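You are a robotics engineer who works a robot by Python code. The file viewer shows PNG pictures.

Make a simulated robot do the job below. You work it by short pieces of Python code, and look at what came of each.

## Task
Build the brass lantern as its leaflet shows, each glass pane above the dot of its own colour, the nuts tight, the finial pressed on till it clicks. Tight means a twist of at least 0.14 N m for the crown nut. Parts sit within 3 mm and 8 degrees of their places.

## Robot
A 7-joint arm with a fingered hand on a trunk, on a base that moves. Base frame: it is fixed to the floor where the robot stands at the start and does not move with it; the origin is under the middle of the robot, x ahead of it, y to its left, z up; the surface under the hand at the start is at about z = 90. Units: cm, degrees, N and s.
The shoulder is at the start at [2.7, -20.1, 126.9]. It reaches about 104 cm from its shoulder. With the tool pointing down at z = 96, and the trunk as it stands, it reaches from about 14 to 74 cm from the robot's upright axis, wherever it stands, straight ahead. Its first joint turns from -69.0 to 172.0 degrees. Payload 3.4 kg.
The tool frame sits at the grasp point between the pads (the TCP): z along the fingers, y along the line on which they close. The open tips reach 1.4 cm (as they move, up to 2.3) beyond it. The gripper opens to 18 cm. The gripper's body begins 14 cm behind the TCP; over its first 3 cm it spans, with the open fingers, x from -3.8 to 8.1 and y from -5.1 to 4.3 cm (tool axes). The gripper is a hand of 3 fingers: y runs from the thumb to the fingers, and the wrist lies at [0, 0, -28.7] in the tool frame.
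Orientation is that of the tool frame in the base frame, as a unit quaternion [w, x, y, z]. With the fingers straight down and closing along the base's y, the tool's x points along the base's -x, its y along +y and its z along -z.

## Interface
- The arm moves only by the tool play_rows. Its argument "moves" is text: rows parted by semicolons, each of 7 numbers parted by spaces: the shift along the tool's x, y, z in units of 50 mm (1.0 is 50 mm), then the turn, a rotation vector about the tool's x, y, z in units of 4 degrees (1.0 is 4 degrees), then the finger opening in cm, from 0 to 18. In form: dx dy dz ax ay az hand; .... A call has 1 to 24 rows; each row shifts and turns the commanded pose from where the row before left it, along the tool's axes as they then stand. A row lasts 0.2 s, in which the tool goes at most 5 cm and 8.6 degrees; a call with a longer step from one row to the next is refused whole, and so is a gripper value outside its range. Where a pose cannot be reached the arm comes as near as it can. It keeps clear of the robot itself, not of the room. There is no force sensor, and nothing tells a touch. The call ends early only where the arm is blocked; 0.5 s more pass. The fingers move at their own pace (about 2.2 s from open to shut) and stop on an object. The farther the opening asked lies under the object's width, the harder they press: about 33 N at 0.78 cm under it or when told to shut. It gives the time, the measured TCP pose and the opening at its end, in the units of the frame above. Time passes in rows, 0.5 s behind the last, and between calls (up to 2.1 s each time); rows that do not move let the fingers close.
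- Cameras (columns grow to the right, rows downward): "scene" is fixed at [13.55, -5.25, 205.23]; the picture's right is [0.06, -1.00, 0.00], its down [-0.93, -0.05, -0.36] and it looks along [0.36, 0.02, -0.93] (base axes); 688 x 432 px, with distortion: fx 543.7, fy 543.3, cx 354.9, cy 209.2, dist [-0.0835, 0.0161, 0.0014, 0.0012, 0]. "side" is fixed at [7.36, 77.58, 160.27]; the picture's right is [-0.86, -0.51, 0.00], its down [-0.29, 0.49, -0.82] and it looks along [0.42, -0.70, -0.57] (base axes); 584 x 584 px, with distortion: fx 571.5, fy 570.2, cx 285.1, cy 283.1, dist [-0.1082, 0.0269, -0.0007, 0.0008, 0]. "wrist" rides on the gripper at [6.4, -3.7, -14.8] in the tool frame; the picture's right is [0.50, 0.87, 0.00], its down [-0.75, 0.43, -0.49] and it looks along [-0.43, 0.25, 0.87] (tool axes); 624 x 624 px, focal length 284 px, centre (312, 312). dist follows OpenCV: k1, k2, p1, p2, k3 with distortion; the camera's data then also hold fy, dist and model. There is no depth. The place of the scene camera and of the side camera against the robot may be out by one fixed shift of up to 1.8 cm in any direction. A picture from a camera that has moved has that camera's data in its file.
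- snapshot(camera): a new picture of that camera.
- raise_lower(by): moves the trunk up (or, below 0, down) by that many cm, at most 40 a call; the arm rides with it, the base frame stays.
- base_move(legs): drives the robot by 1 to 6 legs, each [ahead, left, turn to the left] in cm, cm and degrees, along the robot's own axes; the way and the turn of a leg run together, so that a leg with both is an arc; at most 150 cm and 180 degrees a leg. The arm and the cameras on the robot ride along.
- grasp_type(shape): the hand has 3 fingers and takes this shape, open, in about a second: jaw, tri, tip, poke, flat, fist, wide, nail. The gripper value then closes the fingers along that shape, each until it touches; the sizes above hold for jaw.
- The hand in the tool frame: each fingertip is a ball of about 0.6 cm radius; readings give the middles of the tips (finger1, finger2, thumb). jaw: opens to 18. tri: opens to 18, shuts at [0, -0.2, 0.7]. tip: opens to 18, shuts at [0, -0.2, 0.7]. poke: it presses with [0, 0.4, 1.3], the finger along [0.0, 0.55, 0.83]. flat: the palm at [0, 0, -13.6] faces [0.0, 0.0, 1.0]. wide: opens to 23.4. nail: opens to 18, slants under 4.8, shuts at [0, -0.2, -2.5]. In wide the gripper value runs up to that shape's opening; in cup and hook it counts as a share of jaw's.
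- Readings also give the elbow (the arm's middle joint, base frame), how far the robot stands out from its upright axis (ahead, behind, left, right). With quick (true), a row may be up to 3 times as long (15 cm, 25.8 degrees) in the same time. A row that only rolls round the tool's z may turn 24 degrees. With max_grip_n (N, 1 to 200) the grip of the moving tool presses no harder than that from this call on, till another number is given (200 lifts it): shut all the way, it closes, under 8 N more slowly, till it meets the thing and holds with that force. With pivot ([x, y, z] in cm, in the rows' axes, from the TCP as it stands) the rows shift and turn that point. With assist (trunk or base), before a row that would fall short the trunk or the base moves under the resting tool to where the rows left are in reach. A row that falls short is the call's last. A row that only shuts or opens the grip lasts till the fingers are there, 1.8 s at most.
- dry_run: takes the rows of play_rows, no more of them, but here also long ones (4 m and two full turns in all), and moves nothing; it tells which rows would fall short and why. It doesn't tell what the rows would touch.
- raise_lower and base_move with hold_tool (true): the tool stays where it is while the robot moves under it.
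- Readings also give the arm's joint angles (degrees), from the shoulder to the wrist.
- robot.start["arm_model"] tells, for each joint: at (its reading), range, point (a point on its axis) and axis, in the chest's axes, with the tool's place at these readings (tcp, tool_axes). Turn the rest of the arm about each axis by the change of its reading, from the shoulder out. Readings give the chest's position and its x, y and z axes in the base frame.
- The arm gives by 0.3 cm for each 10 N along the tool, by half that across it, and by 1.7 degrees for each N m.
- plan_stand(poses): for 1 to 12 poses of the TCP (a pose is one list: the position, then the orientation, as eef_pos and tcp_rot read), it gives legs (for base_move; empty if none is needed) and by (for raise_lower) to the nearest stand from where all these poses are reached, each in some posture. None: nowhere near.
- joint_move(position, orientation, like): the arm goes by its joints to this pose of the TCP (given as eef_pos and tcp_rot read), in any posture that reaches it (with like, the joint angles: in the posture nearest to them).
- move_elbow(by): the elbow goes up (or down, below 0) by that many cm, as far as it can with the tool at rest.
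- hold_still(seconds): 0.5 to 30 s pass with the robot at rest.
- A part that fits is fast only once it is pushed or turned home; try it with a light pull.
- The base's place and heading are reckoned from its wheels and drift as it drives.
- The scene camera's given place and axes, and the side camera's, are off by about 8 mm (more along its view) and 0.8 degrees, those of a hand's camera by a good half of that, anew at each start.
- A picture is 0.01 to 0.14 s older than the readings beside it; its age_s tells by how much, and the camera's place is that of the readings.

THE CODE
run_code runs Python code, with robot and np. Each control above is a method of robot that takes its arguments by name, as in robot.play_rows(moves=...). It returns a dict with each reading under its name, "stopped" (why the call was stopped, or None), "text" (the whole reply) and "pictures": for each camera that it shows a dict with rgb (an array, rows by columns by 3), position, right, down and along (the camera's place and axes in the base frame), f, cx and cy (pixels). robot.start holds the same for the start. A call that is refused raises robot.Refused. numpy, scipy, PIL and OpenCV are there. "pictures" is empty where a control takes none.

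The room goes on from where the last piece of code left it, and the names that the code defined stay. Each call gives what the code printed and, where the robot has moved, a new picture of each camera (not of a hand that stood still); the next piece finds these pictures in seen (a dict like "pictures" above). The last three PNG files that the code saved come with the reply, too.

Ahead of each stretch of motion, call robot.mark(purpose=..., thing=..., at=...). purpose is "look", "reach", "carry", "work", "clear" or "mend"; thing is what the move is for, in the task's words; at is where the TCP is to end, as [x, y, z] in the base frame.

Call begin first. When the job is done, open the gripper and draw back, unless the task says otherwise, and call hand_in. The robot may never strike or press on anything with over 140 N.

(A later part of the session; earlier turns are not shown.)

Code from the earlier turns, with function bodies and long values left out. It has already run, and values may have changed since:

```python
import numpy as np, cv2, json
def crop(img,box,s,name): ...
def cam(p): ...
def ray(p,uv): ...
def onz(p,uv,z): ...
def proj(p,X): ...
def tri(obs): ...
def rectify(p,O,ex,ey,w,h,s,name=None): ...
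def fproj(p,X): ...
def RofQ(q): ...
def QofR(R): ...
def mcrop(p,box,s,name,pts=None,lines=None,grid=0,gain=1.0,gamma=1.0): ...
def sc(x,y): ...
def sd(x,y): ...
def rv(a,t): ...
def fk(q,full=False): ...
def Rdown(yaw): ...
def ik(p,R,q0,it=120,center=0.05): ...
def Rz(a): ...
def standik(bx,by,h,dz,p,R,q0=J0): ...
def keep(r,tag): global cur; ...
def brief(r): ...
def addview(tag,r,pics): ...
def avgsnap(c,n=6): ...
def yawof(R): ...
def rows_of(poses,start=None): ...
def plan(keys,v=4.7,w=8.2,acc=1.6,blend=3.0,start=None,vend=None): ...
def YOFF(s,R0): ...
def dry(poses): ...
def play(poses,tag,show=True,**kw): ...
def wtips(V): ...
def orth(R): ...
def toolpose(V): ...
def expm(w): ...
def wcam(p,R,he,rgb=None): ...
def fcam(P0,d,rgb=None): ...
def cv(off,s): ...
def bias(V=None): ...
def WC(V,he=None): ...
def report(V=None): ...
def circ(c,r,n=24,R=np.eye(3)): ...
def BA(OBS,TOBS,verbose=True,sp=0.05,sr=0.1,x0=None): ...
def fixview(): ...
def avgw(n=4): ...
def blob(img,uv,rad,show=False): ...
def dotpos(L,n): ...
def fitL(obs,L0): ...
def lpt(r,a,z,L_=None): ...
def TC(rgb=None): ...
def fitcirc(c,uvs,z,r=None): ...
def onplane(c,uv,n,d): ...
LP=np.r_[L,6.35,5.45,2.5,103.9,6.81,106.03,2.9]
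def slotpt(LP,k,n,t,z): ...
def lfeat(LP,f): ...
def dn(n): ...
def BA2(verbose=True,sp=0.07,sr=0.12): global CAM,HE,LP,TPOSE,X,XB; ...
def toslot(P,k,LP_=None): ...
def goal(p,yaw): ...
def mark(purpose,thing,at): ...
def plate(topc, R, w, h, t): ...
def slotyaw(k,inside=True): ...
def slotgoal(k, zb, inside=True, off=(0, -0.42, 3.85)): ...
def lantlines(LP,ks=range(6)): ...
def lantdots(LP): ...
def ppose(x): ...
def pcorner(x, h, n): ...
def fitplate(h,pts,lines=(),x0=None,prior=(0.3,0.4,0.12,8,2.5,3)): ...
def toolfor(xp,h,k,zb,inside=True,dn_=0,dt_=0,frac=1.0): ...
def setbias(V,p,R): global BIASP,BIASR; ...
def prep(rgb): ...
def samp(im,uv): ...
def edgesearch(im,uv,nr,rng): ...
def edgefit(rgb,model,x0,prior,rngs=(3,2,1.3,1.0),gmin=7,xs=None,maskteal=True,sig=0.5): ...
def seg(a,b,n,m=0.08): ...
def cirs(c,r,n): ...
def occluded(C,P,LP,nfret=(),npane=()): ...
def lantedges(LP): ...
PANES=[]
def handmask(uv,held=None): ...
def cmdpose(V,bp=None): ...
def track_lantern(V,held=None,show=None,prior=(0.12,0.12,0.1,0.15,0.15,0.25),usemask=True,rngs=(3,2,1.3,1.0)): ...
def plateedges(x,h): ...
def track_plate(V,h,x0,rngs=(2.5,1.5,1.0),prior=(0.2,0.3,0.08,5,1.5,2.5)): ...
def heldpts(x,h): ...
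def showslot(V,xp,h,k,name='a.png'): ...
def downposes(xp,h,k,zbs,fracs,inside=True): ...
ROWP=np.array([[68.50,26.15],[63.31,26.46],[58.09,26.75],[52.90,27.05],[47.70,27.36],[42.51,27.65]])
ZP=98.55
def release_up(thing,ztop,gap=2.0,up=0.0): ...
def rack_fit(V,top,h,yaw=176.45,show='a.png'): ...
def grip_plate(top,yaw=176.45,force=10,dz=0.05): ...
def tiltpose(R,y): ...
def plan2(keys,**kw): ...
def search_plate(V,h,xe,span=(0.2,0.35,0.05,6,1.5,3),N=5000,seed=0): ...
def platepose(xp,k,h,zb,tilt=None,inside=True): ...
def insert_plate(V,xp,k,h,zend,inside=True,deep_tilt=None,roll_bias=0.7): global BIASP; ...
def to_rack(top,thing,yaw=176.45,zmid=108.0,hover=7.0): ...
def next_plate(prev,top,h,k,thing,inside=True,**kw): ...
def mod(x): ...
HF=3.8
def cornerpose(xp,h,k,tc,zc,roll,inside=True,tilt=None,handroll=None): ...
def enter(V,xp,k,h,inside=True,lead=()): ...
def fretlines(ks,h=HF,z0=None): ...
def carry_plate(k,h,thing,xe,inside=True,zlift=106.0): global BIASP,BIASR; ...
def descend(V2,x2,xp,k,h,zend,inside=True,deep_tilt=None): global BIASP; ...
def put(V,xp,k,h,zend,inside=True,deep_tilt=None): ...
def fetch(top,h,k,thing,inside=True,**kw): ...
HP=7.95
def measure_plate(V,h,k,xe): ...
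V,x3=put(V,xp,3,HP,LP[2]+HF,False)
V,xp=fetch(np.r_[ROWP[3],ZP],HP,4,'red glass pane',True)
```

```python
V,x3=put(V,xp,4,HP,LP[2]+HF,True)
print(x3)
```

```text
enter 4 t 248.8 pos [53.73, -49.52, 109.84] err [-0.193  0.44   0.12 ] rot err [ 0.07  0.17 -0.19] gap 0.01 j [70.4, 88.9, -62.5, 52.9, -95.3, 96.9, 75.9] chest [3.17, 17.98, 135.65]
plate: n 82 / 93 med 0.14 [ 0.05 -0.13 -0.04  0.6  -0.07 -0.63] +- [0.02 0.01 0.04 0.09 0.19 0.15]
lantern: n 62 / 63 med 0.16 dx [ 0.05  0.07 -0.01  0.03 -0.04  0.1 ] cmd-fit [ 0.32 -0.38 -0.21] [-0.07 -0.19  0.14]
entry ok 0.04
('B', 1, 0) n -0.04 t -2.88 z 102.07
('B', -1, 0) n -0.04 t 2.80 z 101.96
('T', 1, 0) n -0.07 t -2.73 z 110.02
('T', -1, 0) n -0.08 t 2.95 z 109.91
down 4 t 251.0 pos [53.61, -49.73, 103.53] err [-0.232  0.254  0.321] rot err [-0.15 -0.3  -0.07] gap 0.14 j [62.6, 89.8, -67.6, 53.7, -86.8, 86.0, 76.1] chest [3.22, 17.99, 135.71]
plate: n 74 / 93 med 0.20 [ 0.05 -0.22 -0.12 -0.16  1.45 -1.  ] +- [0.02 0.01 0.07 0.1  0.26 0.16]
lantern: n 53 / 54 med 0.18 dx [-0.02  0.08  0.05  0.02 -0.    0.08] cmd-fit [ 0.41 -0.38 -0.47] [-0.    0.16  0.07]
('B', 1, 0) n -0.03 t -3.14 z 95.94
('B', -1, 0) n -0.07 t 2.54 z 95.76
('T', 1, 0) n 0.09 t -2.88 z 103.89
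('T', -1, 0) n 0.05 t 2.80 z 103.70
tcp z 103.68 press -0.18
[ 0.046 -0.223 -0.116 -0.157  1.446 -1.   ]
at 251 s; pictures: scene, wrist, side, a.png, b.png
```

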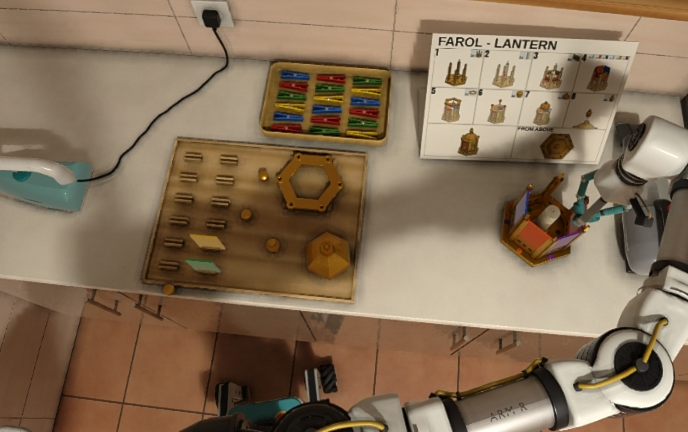

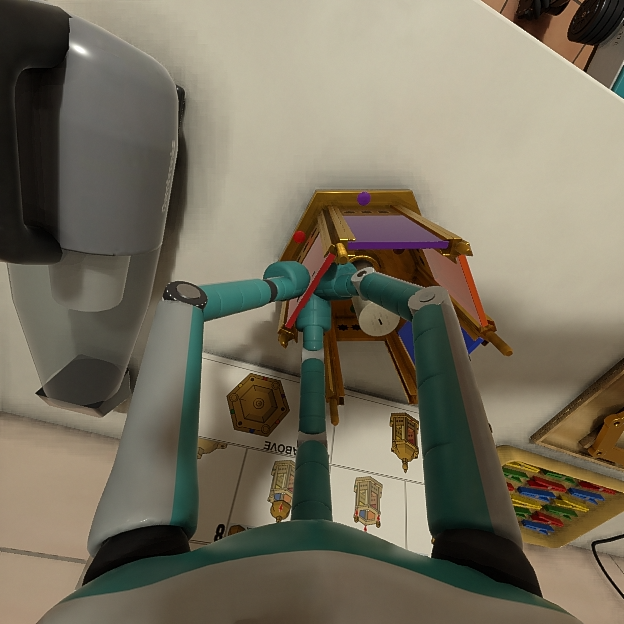

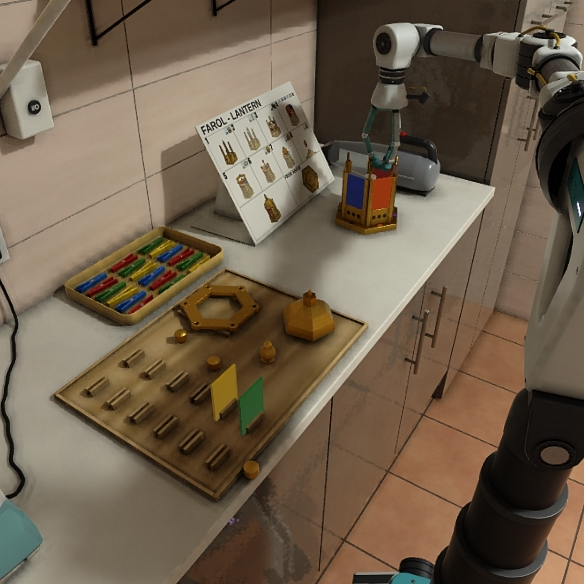

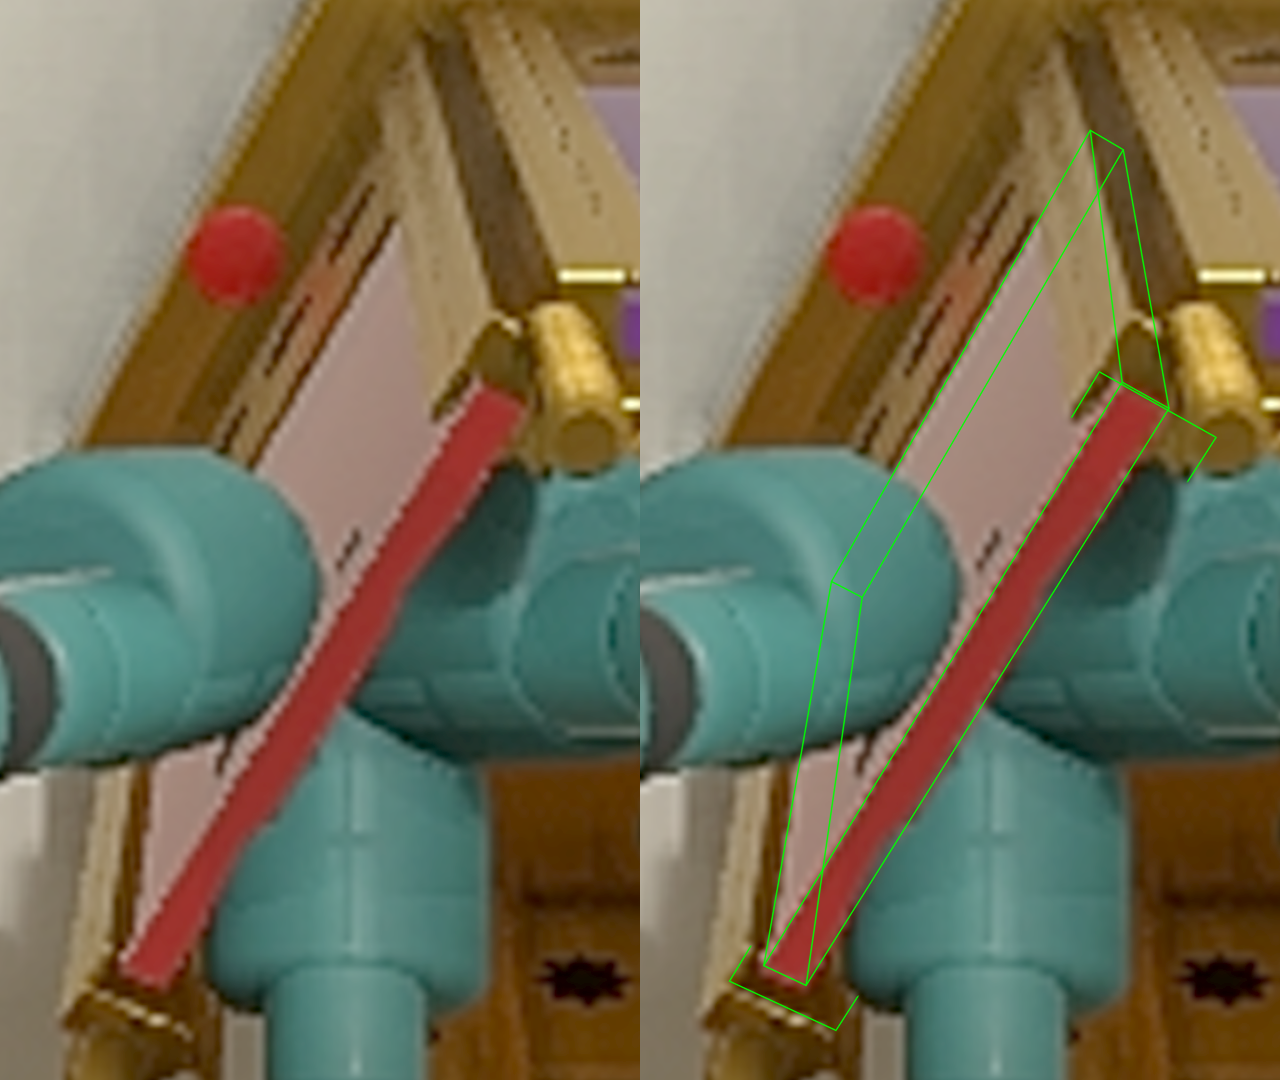

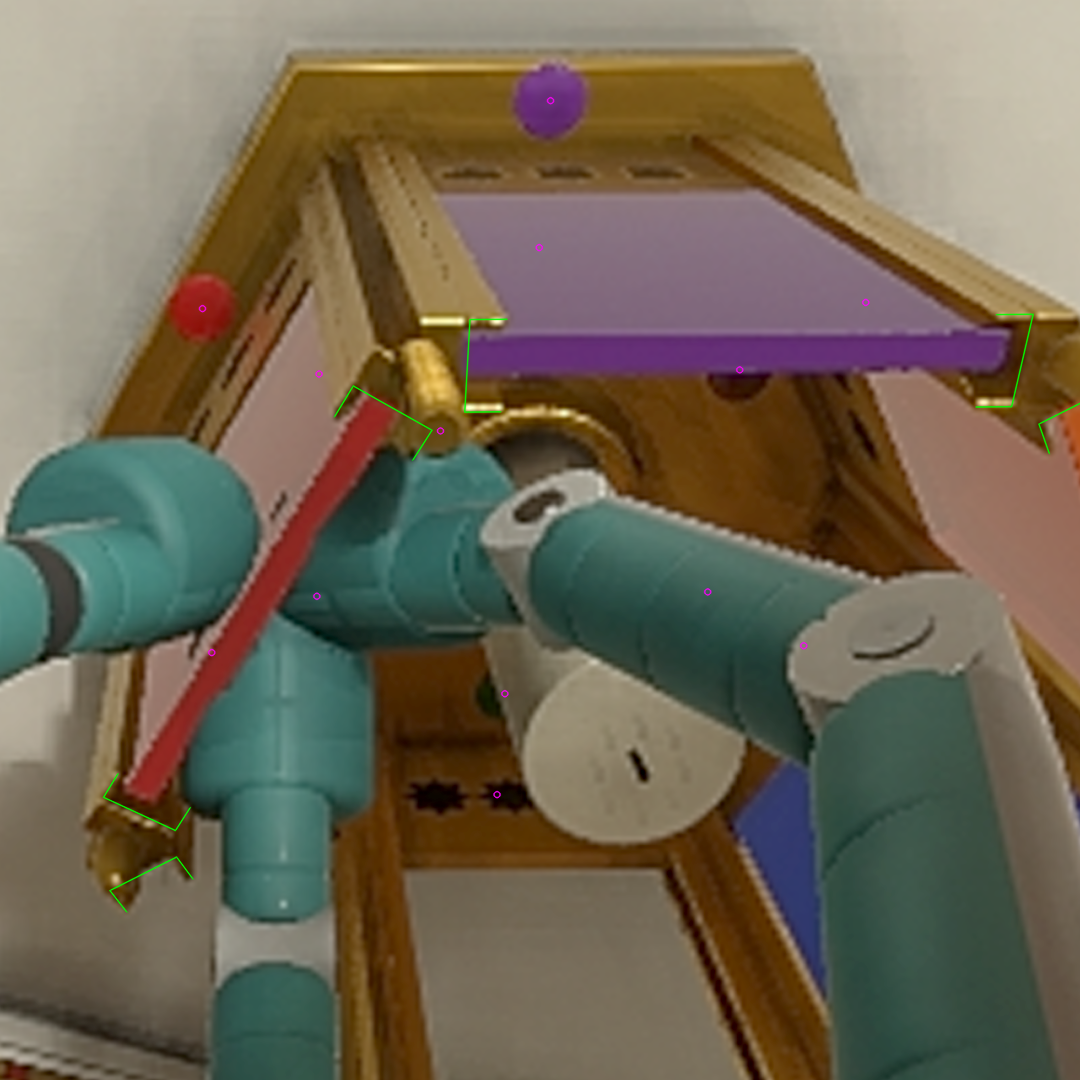

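```python
PANES.append(4)
Va=release_up('red glass pane',110.5,up=0.1)
V,xp=fetch(np.r_[ROWP[4],ZP],HP,5,'yellow glass pane',True)
print(xp)
```

```text
clear red glass pane t 253.9 pos [53.63, -49.71, 110.39] err [-0.212  0.274  0.25 ] rot err [-0.03 -0.19 -0.07] gap 1.99 j [68.7, 89.5, -60.5, 53.3, -94.7, 96.7, 75.8] chest [3.27, 17.95, 135.7]
19 rows; dry: every row is in reach
fingertips at the last pose, as now bent (base frame): [[46.7, 26.1, 104.6], [46.7, 28.9, 104.6], [49.3, 27.3, 104.5]]
pre yellow glass pane t 258.7 pos [47.52, 27.5, 105.3] err [-0.141  0.398 -0.   ] rot err [ 0.17  0.32 -0.  ] gap 3.22 j [80.4, 27.1, -78.1, 99.9, -97.4, 98.7, 86.4] chest [3.43, 18.57, 134.76]
rack: n 40 med 0.20 shift (tool) [ 0.03  0.06 -0.   -0.   -0.    0.01]
[47.634 27.335 98.554]
grip t 261.6 pos [47.55, 27.41, 98.23] err [-0.078  0.32  -0.122] rot err [ 0.17  0.32 -0.  ] gap 0.31 j [75.0, 27.4, -81.4, 99.0, -103.1, 93.5, 85.2] chest [3.44, 18.56, 134.76]
tips [[0.51, 0.5, 0.64], [-0.55, 0.52, 0.67], [0.04, -0.68, 0.71]]
23 rows; dry: every row is in reach
fingertips at the last pose, as now bent (base frame): [[58.5, -47.3, 112.0], [59.1, -46.6, 111.9], [59.7, -47.7, 111.9]]
over slot 5 t 267.6 pos [59.27, -47.19, 112.57] err [-0.197  0.342  0.124] rot err [-0.11  0.1  -0.23] gap 0.4 j [85.9, 78.9, -67.7, 46.3, -107.0, 103.4, 17.1] chest [3.22, 18.0, 134.92]
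search 0.87 [ 0.02 -0.13 -0.11 -1.76  0.19  1.03]
plate: n 82 / 93 med 0.16 [ 0.01 -0.16 -0.12 -1.49 -0.22  0.74] +- [0.02 0.01 0.04 0.09 0.15 0.15]
lantern: n 78 / 78 med 0.16 dx [ 0.    0.09 -0.01  0.05 -0.01  0.11] cmd-fit [ 0.35 -0.36 -0.28] [ 0.04 -0.    0.26]
('B', 1, 0) n -0.38 t -2.72 z 105.08
('B', -1, 0) n -0.26 t 2.95 z 104.75
('T', 1, 0) n -0.13 t -2.27 z 113.01
('T', -1, 0) n -0.01 t 3.40 z 112.68
[ 0.008 -0.156 -0.116 -1.494 -0.219  0.74 ]
at 268 s; pictures: scene, wrist, side, c.png, a.png, b.png
```

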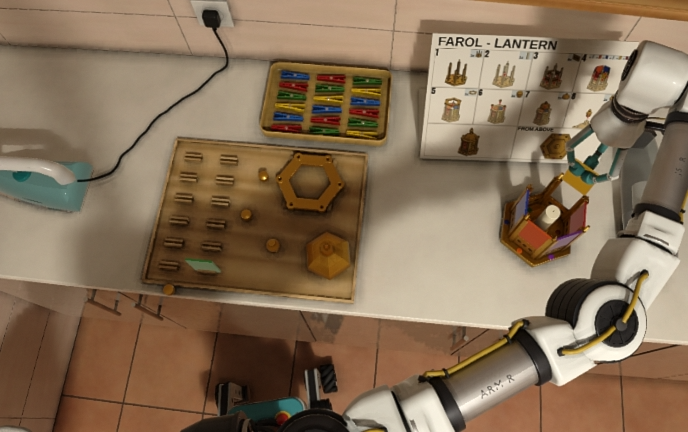

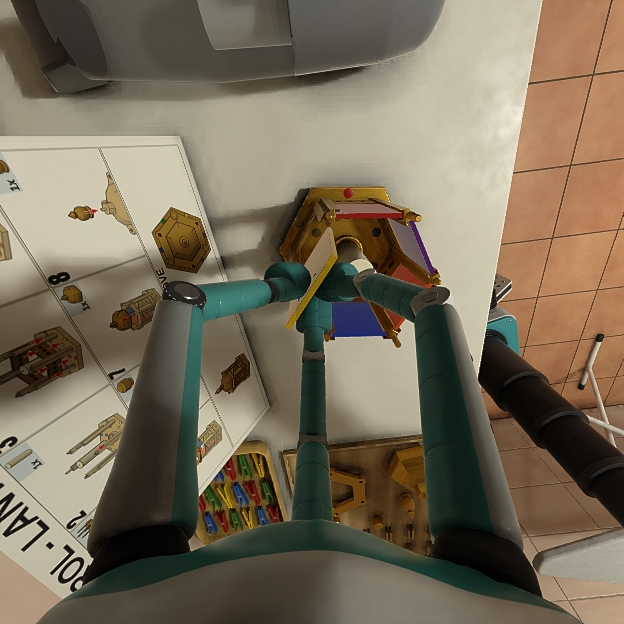

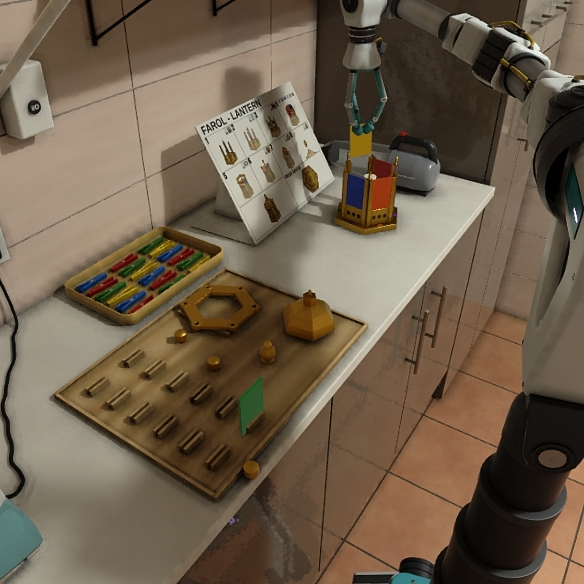

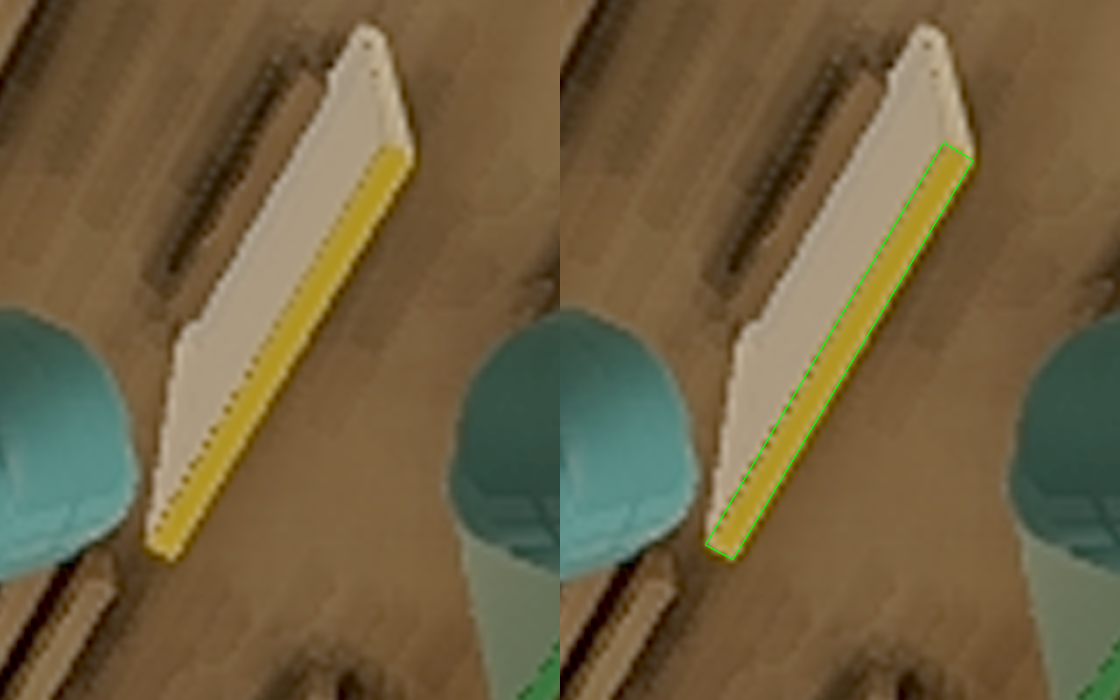

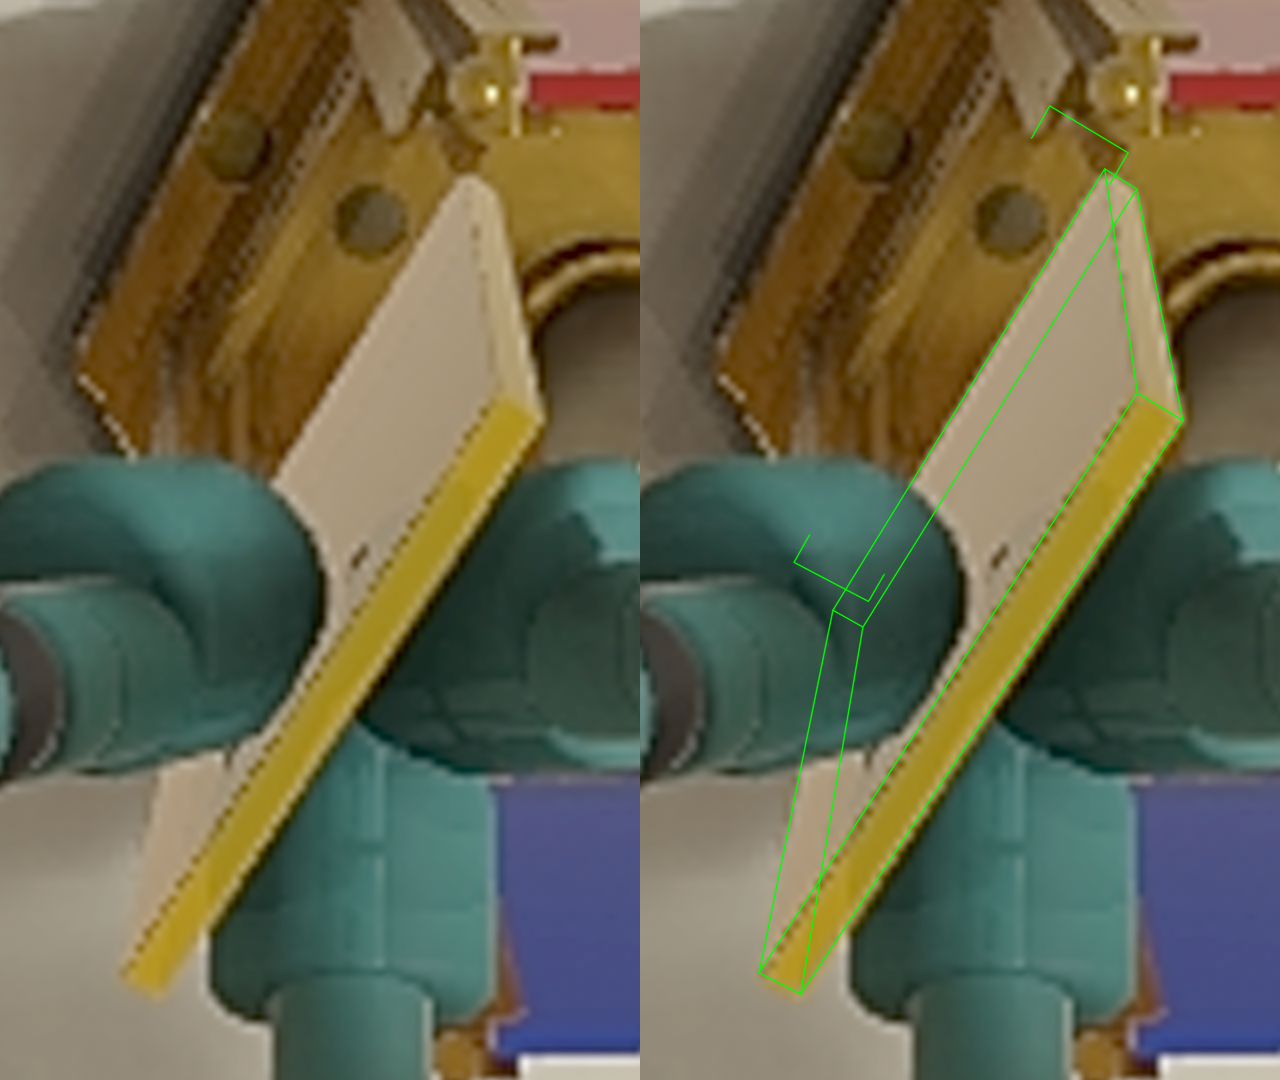

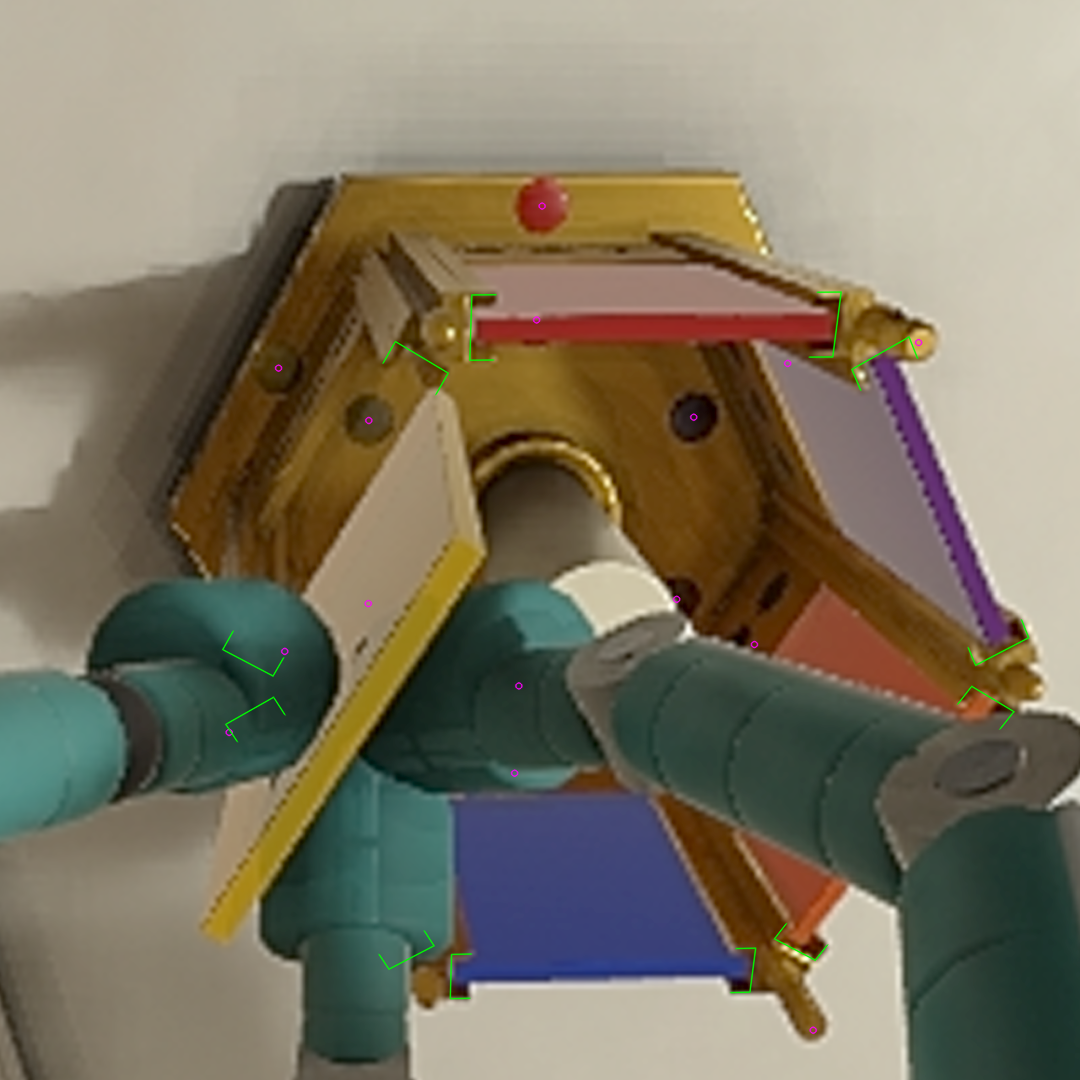

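```python
V,x3=put(V,xp,5,HP,LP[2]+HF,True)
print(x3)
```

```text
enter 5 t 270.5 pos [59.03, -47.69, 109.82] err [-0.132  0.322  0.174] rot err [-0.17 -0.09 -0.16] gap 0.39 j [80.0, 82.8, -68.1, 49.4, -99.7, 96.3, 16.5] chest [3.19, 17.99, 134.92]
plate: n 81 / 93 med 0.19 [ 0.02 -0.17 -0.14 -2.06 -0.08  0.44] +- [0.02 0.01 0.05 0.09 0.21 0.14]
lantern: n 61 / 63 med 0.15 dx [ 0.01 -0.03 -0.03 -0.02 -0.01  0.03] cmd-fit [ 0.31 -0.28 -0.26] [ 0.08 -0.    0.09]
entry ok 0.02
('B', 1, 0) n 0.05 t -2.92 z 102.11
('B', -1, 0) n 0.00 t 2.76 z 102.10
('T', 1, 0) n 0.12 t -2.89 z 110.06
('T', -1, 0) n 0.08 t 2.79 z 110.05
down 5 t 272.7 pos [59.02, -47.7, 103.51] err [-0.11   0.274  0.412] rot err [ 0.11  0.12 -0.01] gap 0.38 j [71.3, 83.2, -70.6, 49.8, -93.1, 87.2, 17.1] chest [3.17, 18.03, 134.93]
plate: n 79 / 93 med 0.16 [-0.   -0.18 -0.25 -1.8  -0.11  0.12] +- [0.02 0.01 0.05 0.1  0.21 0.15]
lantern: n 54 / 55 med 0.15 dx [-0.01  0.06  0.04  0.02  0.01 -0.  ] cmd-fit [ 0.34 -0.32 -0.37] [-0.03 -0.17  0.06]
('B', 1, 0) n 0.01 t -2.86 z 95.78
('B', -1, 0) n -0.06 t 2.82 z 95.77
('T', 1, 0) n 0.04 t -2.84 z 103.73
('T', -1, 0) n -0.03 t 2.84 z 103.72
tcp z 103.47 press -0.05
[-0.003 -0.176 -0.246 -1.801 -0.114  0.122]
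at 273 s; pictures: scene, wrist, side, a.png, b.png
```

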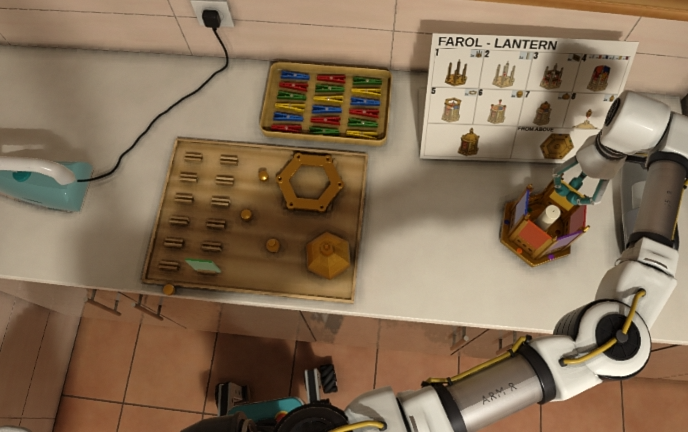

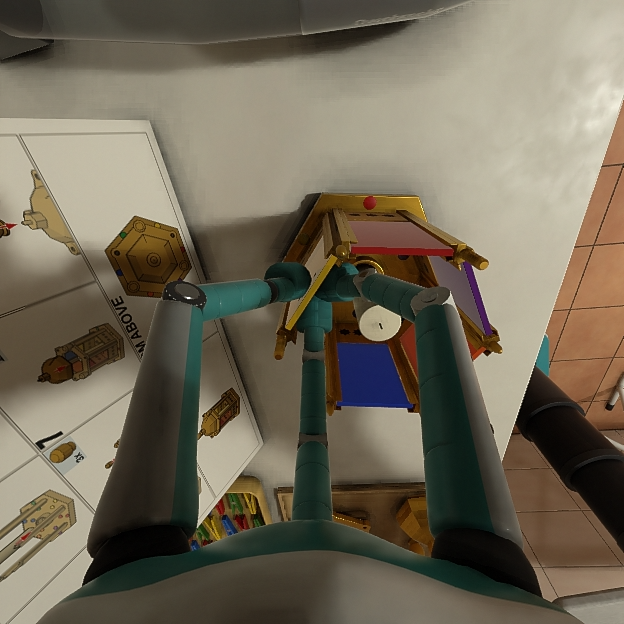

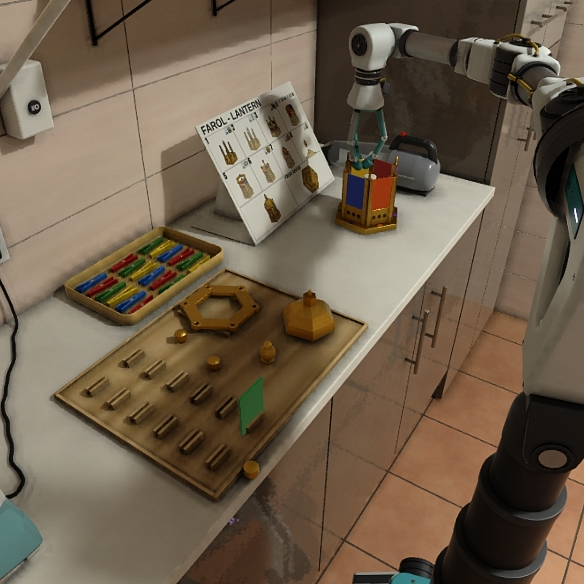

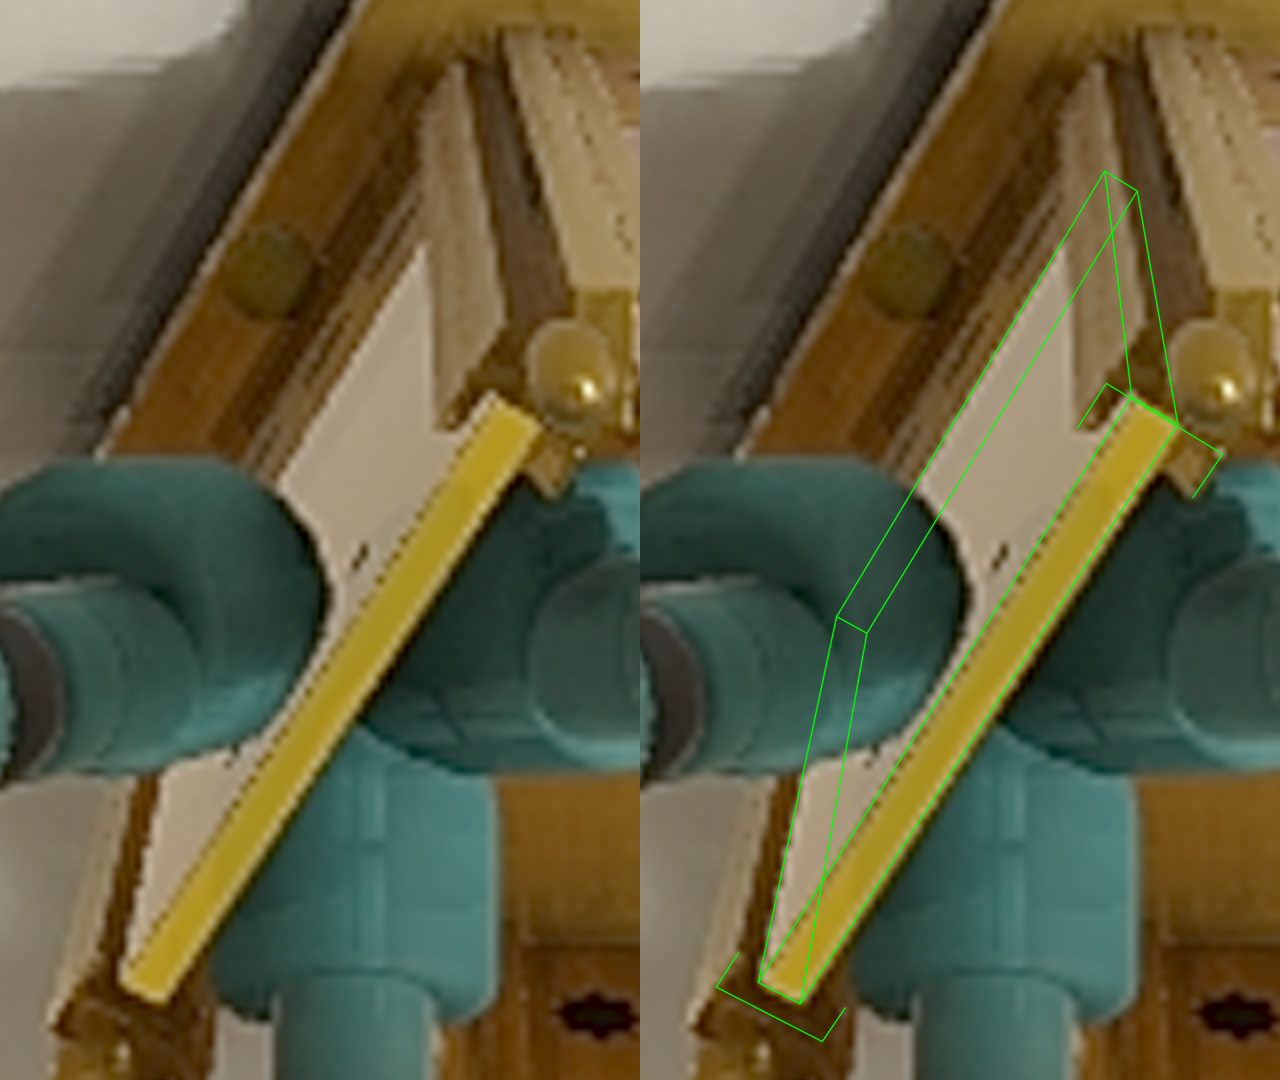

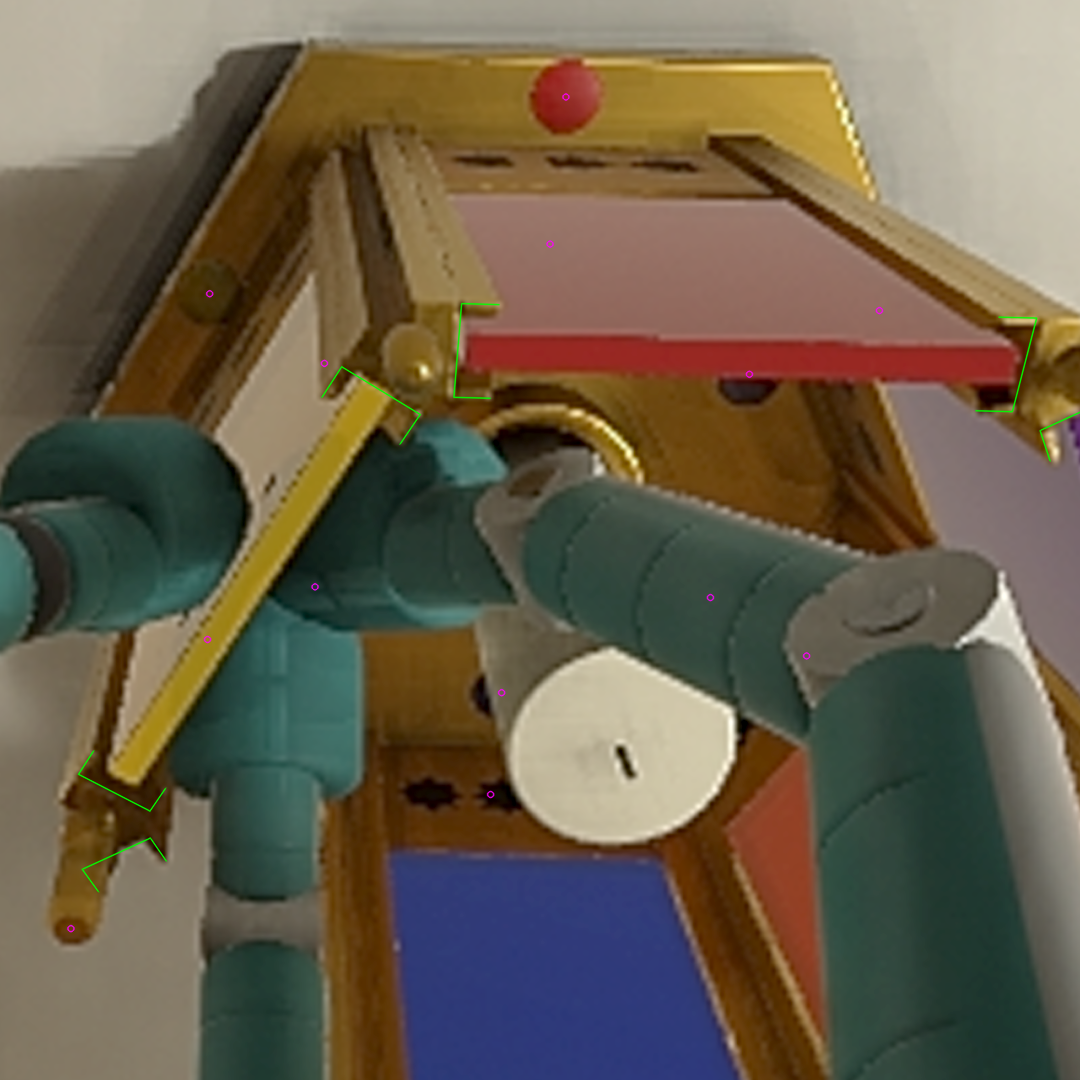

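```python
PANES.append(5)
Va=release_up('yellow glass pane',110.5,up=0.1)
V,xp=fetch(np.r_[ROWP[5],ZP],HP,0,'green glass pane',True)
print(xp)
```

```text
clear yellow glass pane t 275.5 pos [58.79, -47.87, 110.3] err [-0.34   0.104  0.16 ] rot err [-0.04  0.18 -0.01] gap 2.18 j [79.2, 82.8, -66.1, 49.5, -100.6, 97.1, 16.4] chest [3.19, 18.0, 134.92]
19 rows; dry: every row is in reach
fingertips at the last pose, as now bent (base frame): [[41.5, 26.2, 104.6], [41.6, 29.2, 104.6], [44.1, 27.6, 104.6]]
pre green glass pane t 280.6 pos [42.41, 27.65, 105.41] err [-0.061  0.258  0.11 ] rot err [-0.09 -0.24 -0.25] gap 3.31 j [81.0, 26.2, -80.1, 107.7, -96.5, 98.1, 95.6] chest [3.22, 18.62, 134.83]
rack: n 40 med 0.16 shift (tool) [ 0.02  0.16 -0.01 -0.   -0.   -0.14]
[42.35  27.643 98.555]
grip t 283.7 pos [42.25, 27.7, 98.3] err [-0.141  0.311 -0.053] rot err [-0.    0.   -0.09] gap 0.53 j [75.5, 26.6, -84.1, 106.6, -103.1, 93.2, 94.2] chest [3.22, 18.62, 134.83]
tips [[0.47, 0.37, 0.56], [-0.42, 0.43, 0.66], [0.02, -0.86, 0.64]]
22 rows; dry: every row is in reach
fingertips at the last pose, as now bent (base frame): [[59.6, -42.2, 111.9], [59.3, -41.4, 111.8], [60.6, -41.4, 111.9]]
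over slot 0 t 288.8 pos [59.71, -41.6, 112.51] err [-0.294  0.279  0.064] rot err [-0.16  0.04 -0.31] gap 0.47 j [77.9, 83.0, -63.1, 62.1, -102.1, 100.4, -30.8] chest [3.16, 18.01, 135.35]
search 0.89 [ 0.09 -0.38 -0.15 -0.94 -0.7   1.1 ]
plate: n 79 / 93 med 0.12 [ 0.04 -0.42 -0.12 -1.59 -1.65  1.26] +- [0.02 0.01 0.04 0.09 0.23 0.14]
lantern: n 71 / 72 med 0.16 dx [ 0.08  0.02 -0.1   0.04 -0.06  0.08] cmd-fit [ 0.28 -0.28 -0.16] [ 0.09 -0.03  0.09]
('B', 1, 0) n -0.01 t -2.72 z 104.88
('B', -1, 0) n 0.14 t 2.95 z 104.68
('T', 1, 0) n 0.25 t -2.46 z 112.82
('T', -1, 0) n 0.41 t 3.22 z 112.63
[ 0.04  -0.418 -0.12  -1.587 -1.649  1.262]
at 289 s; pictures: scene, wrist, side, c.png, a.png, b.png
```

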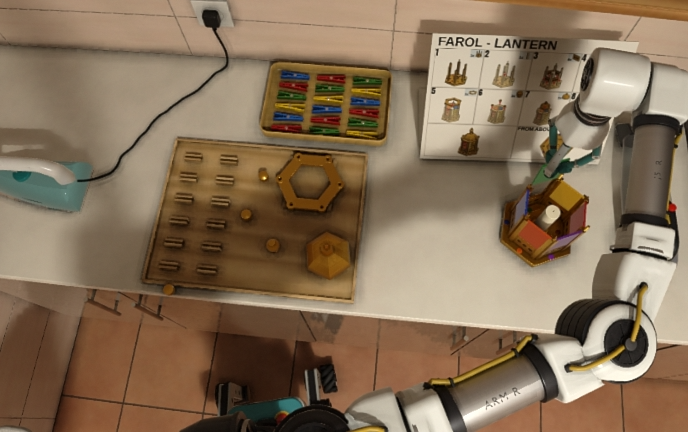

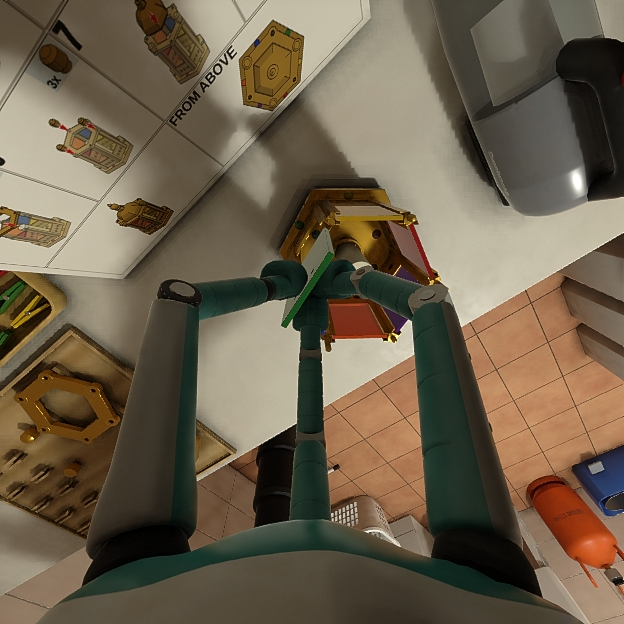

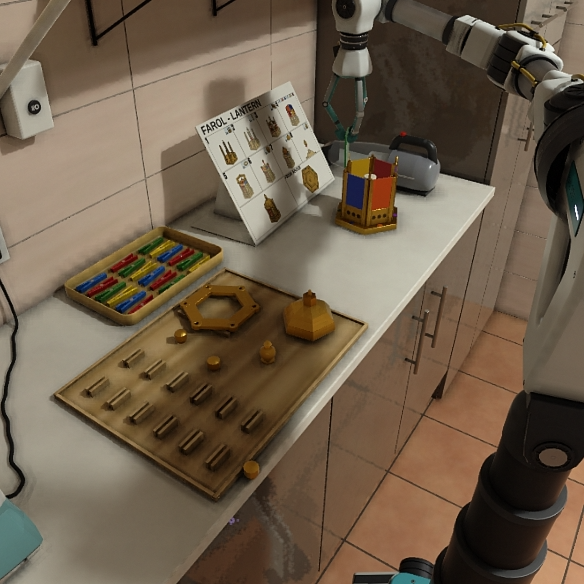

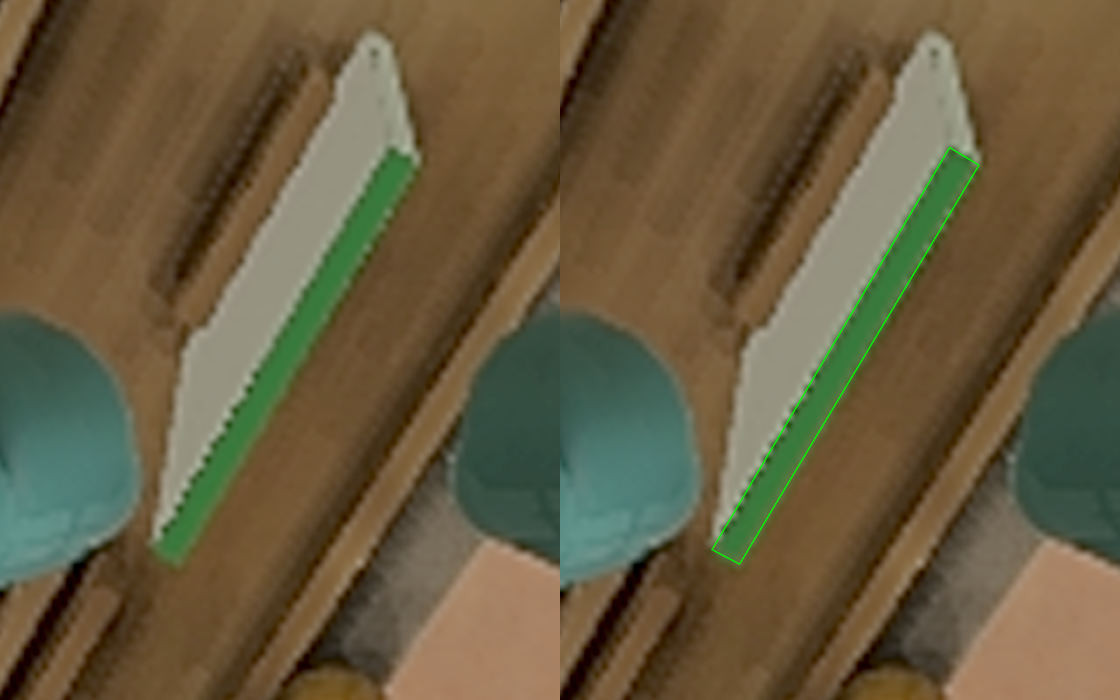

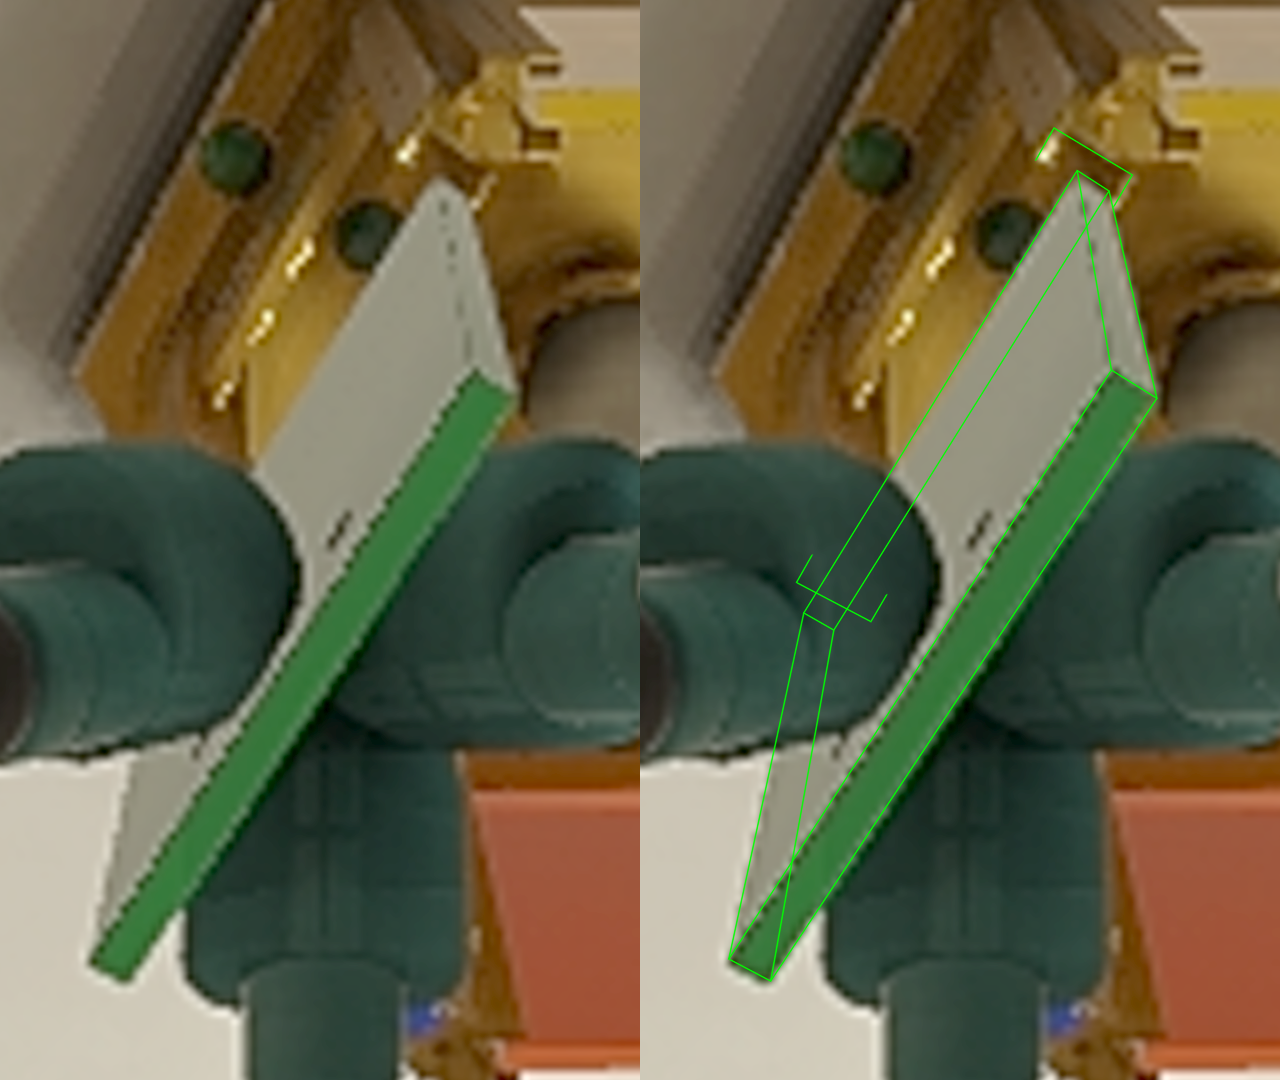

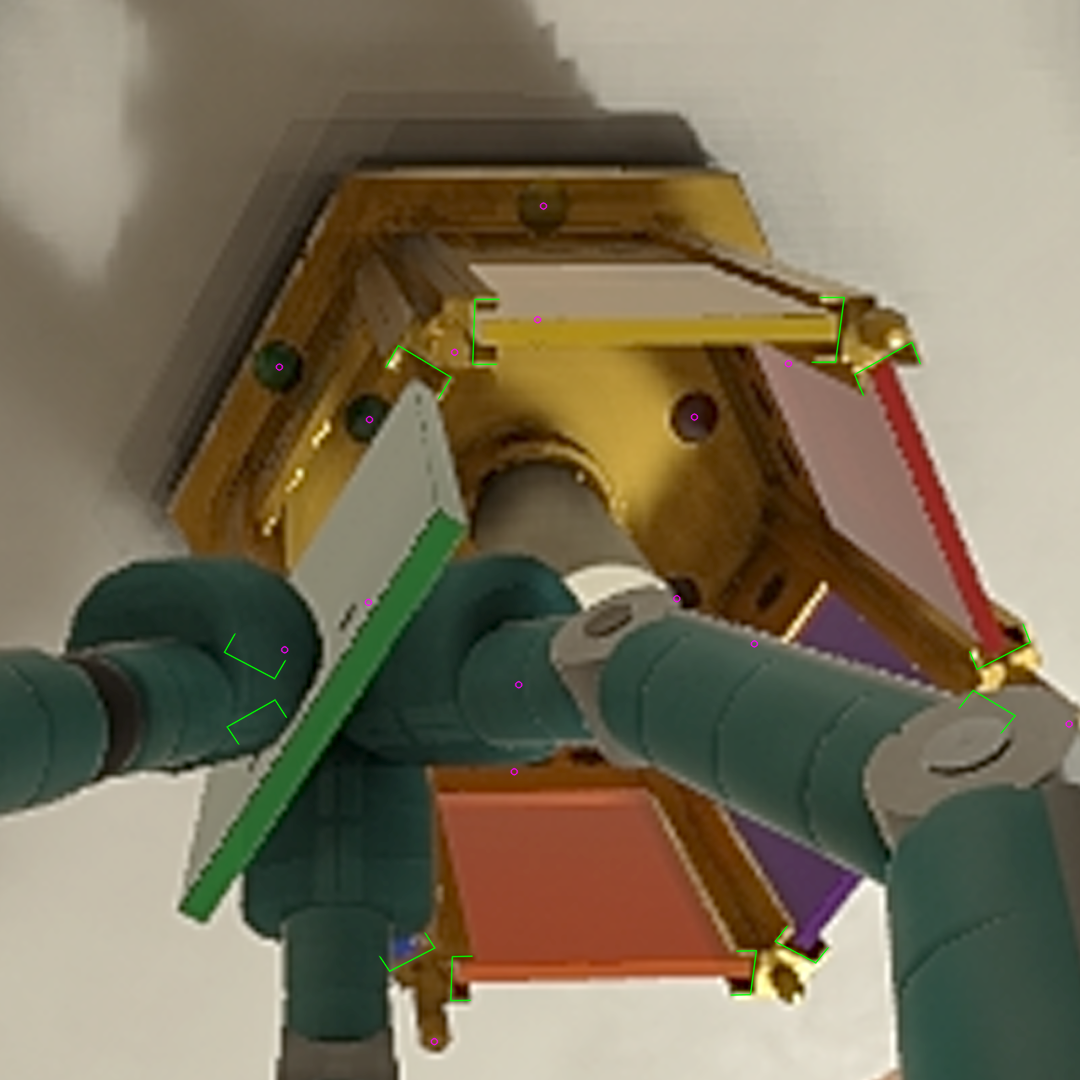

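```python
Vleaf=V
V,x3=put(V,xp,0,HP,LP[2]+HF,True)
print(x3)
```

```text
enter 0 t 292.2 pos [59.58, -42.15, 109.82] err [-0.249  0.205  0.059] rot err [-0.18 -0.08 -0.15] gap 0.44 j [74.0, 84.7, -64.3, 61.2, -96.8, 95.1, -33.8] chest [3.17, 18.0, 135.35]
plate: n 67 / 93 med 0.20 [ 0.05 -0.3  -0.21 -0.02 -1.9   2.17] +- [0.02 0.02 0.05 0.12 0.2  0.39]
lantern: n 63 / 64 med 0.16 dx [ 0.12 -0.   -0.15  0.03 -0.07  0.07] cmd-fit [ 0.36 -0.25 -0.11] [ 0.09 -0.05  0.12]
entry ok 0.05
('B', 1, 0) n -0.03 t -2.81 z 102.12
('B', -1, 0) n 0.06 t 2.87 z 102.15
('T', 1, 0) n -0.25 t -2.85 z 110.07
('T', -1, 0) n -0.16 t 2.83 z 110.10
down 0 t 294.5 pos [59.74, -42.11, 103.41] err [-0.188  0.227  0.221] rot err [-0.09 -0.01 -0.29] gap 0.45 j [67.1, 84.1, -67.1, 60.4, -93.3, 86.7, -34.1] chest [3.16, 18.05, 135.36]
plate: n 76 / 93 med 0.24 [-0.01 -0.28 -0.18 -0.64 -2.86  1.67] +- [0.02 0.01 0.04 0.11 0.24 0.15]
lantern: n 61 / 62 med 0.10 dx [ 0.08 -0.05 -0.07 -0.   -0.01 -0.08] cmd-fit [ 0.33 -0.24 -0.26] [ 0.06 -0.    0.15]
('B', 1, 0) n -0.07 t -2.66 z 95.63
('B', -1, 0) n -0.07 t 3.02 z 95.74
('T', 1, 0) n -0.10 t -2.82 z 103.58
('T', -1, 0) n -0.10 t 2.86 z 103.68
tcp z 103.45 press -0.06
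[-0.014 -0.283 -0.177 -0.642 -2.864  1.673]
at 295 s; pictures: scene, wrist, side, a.png, b.png
```

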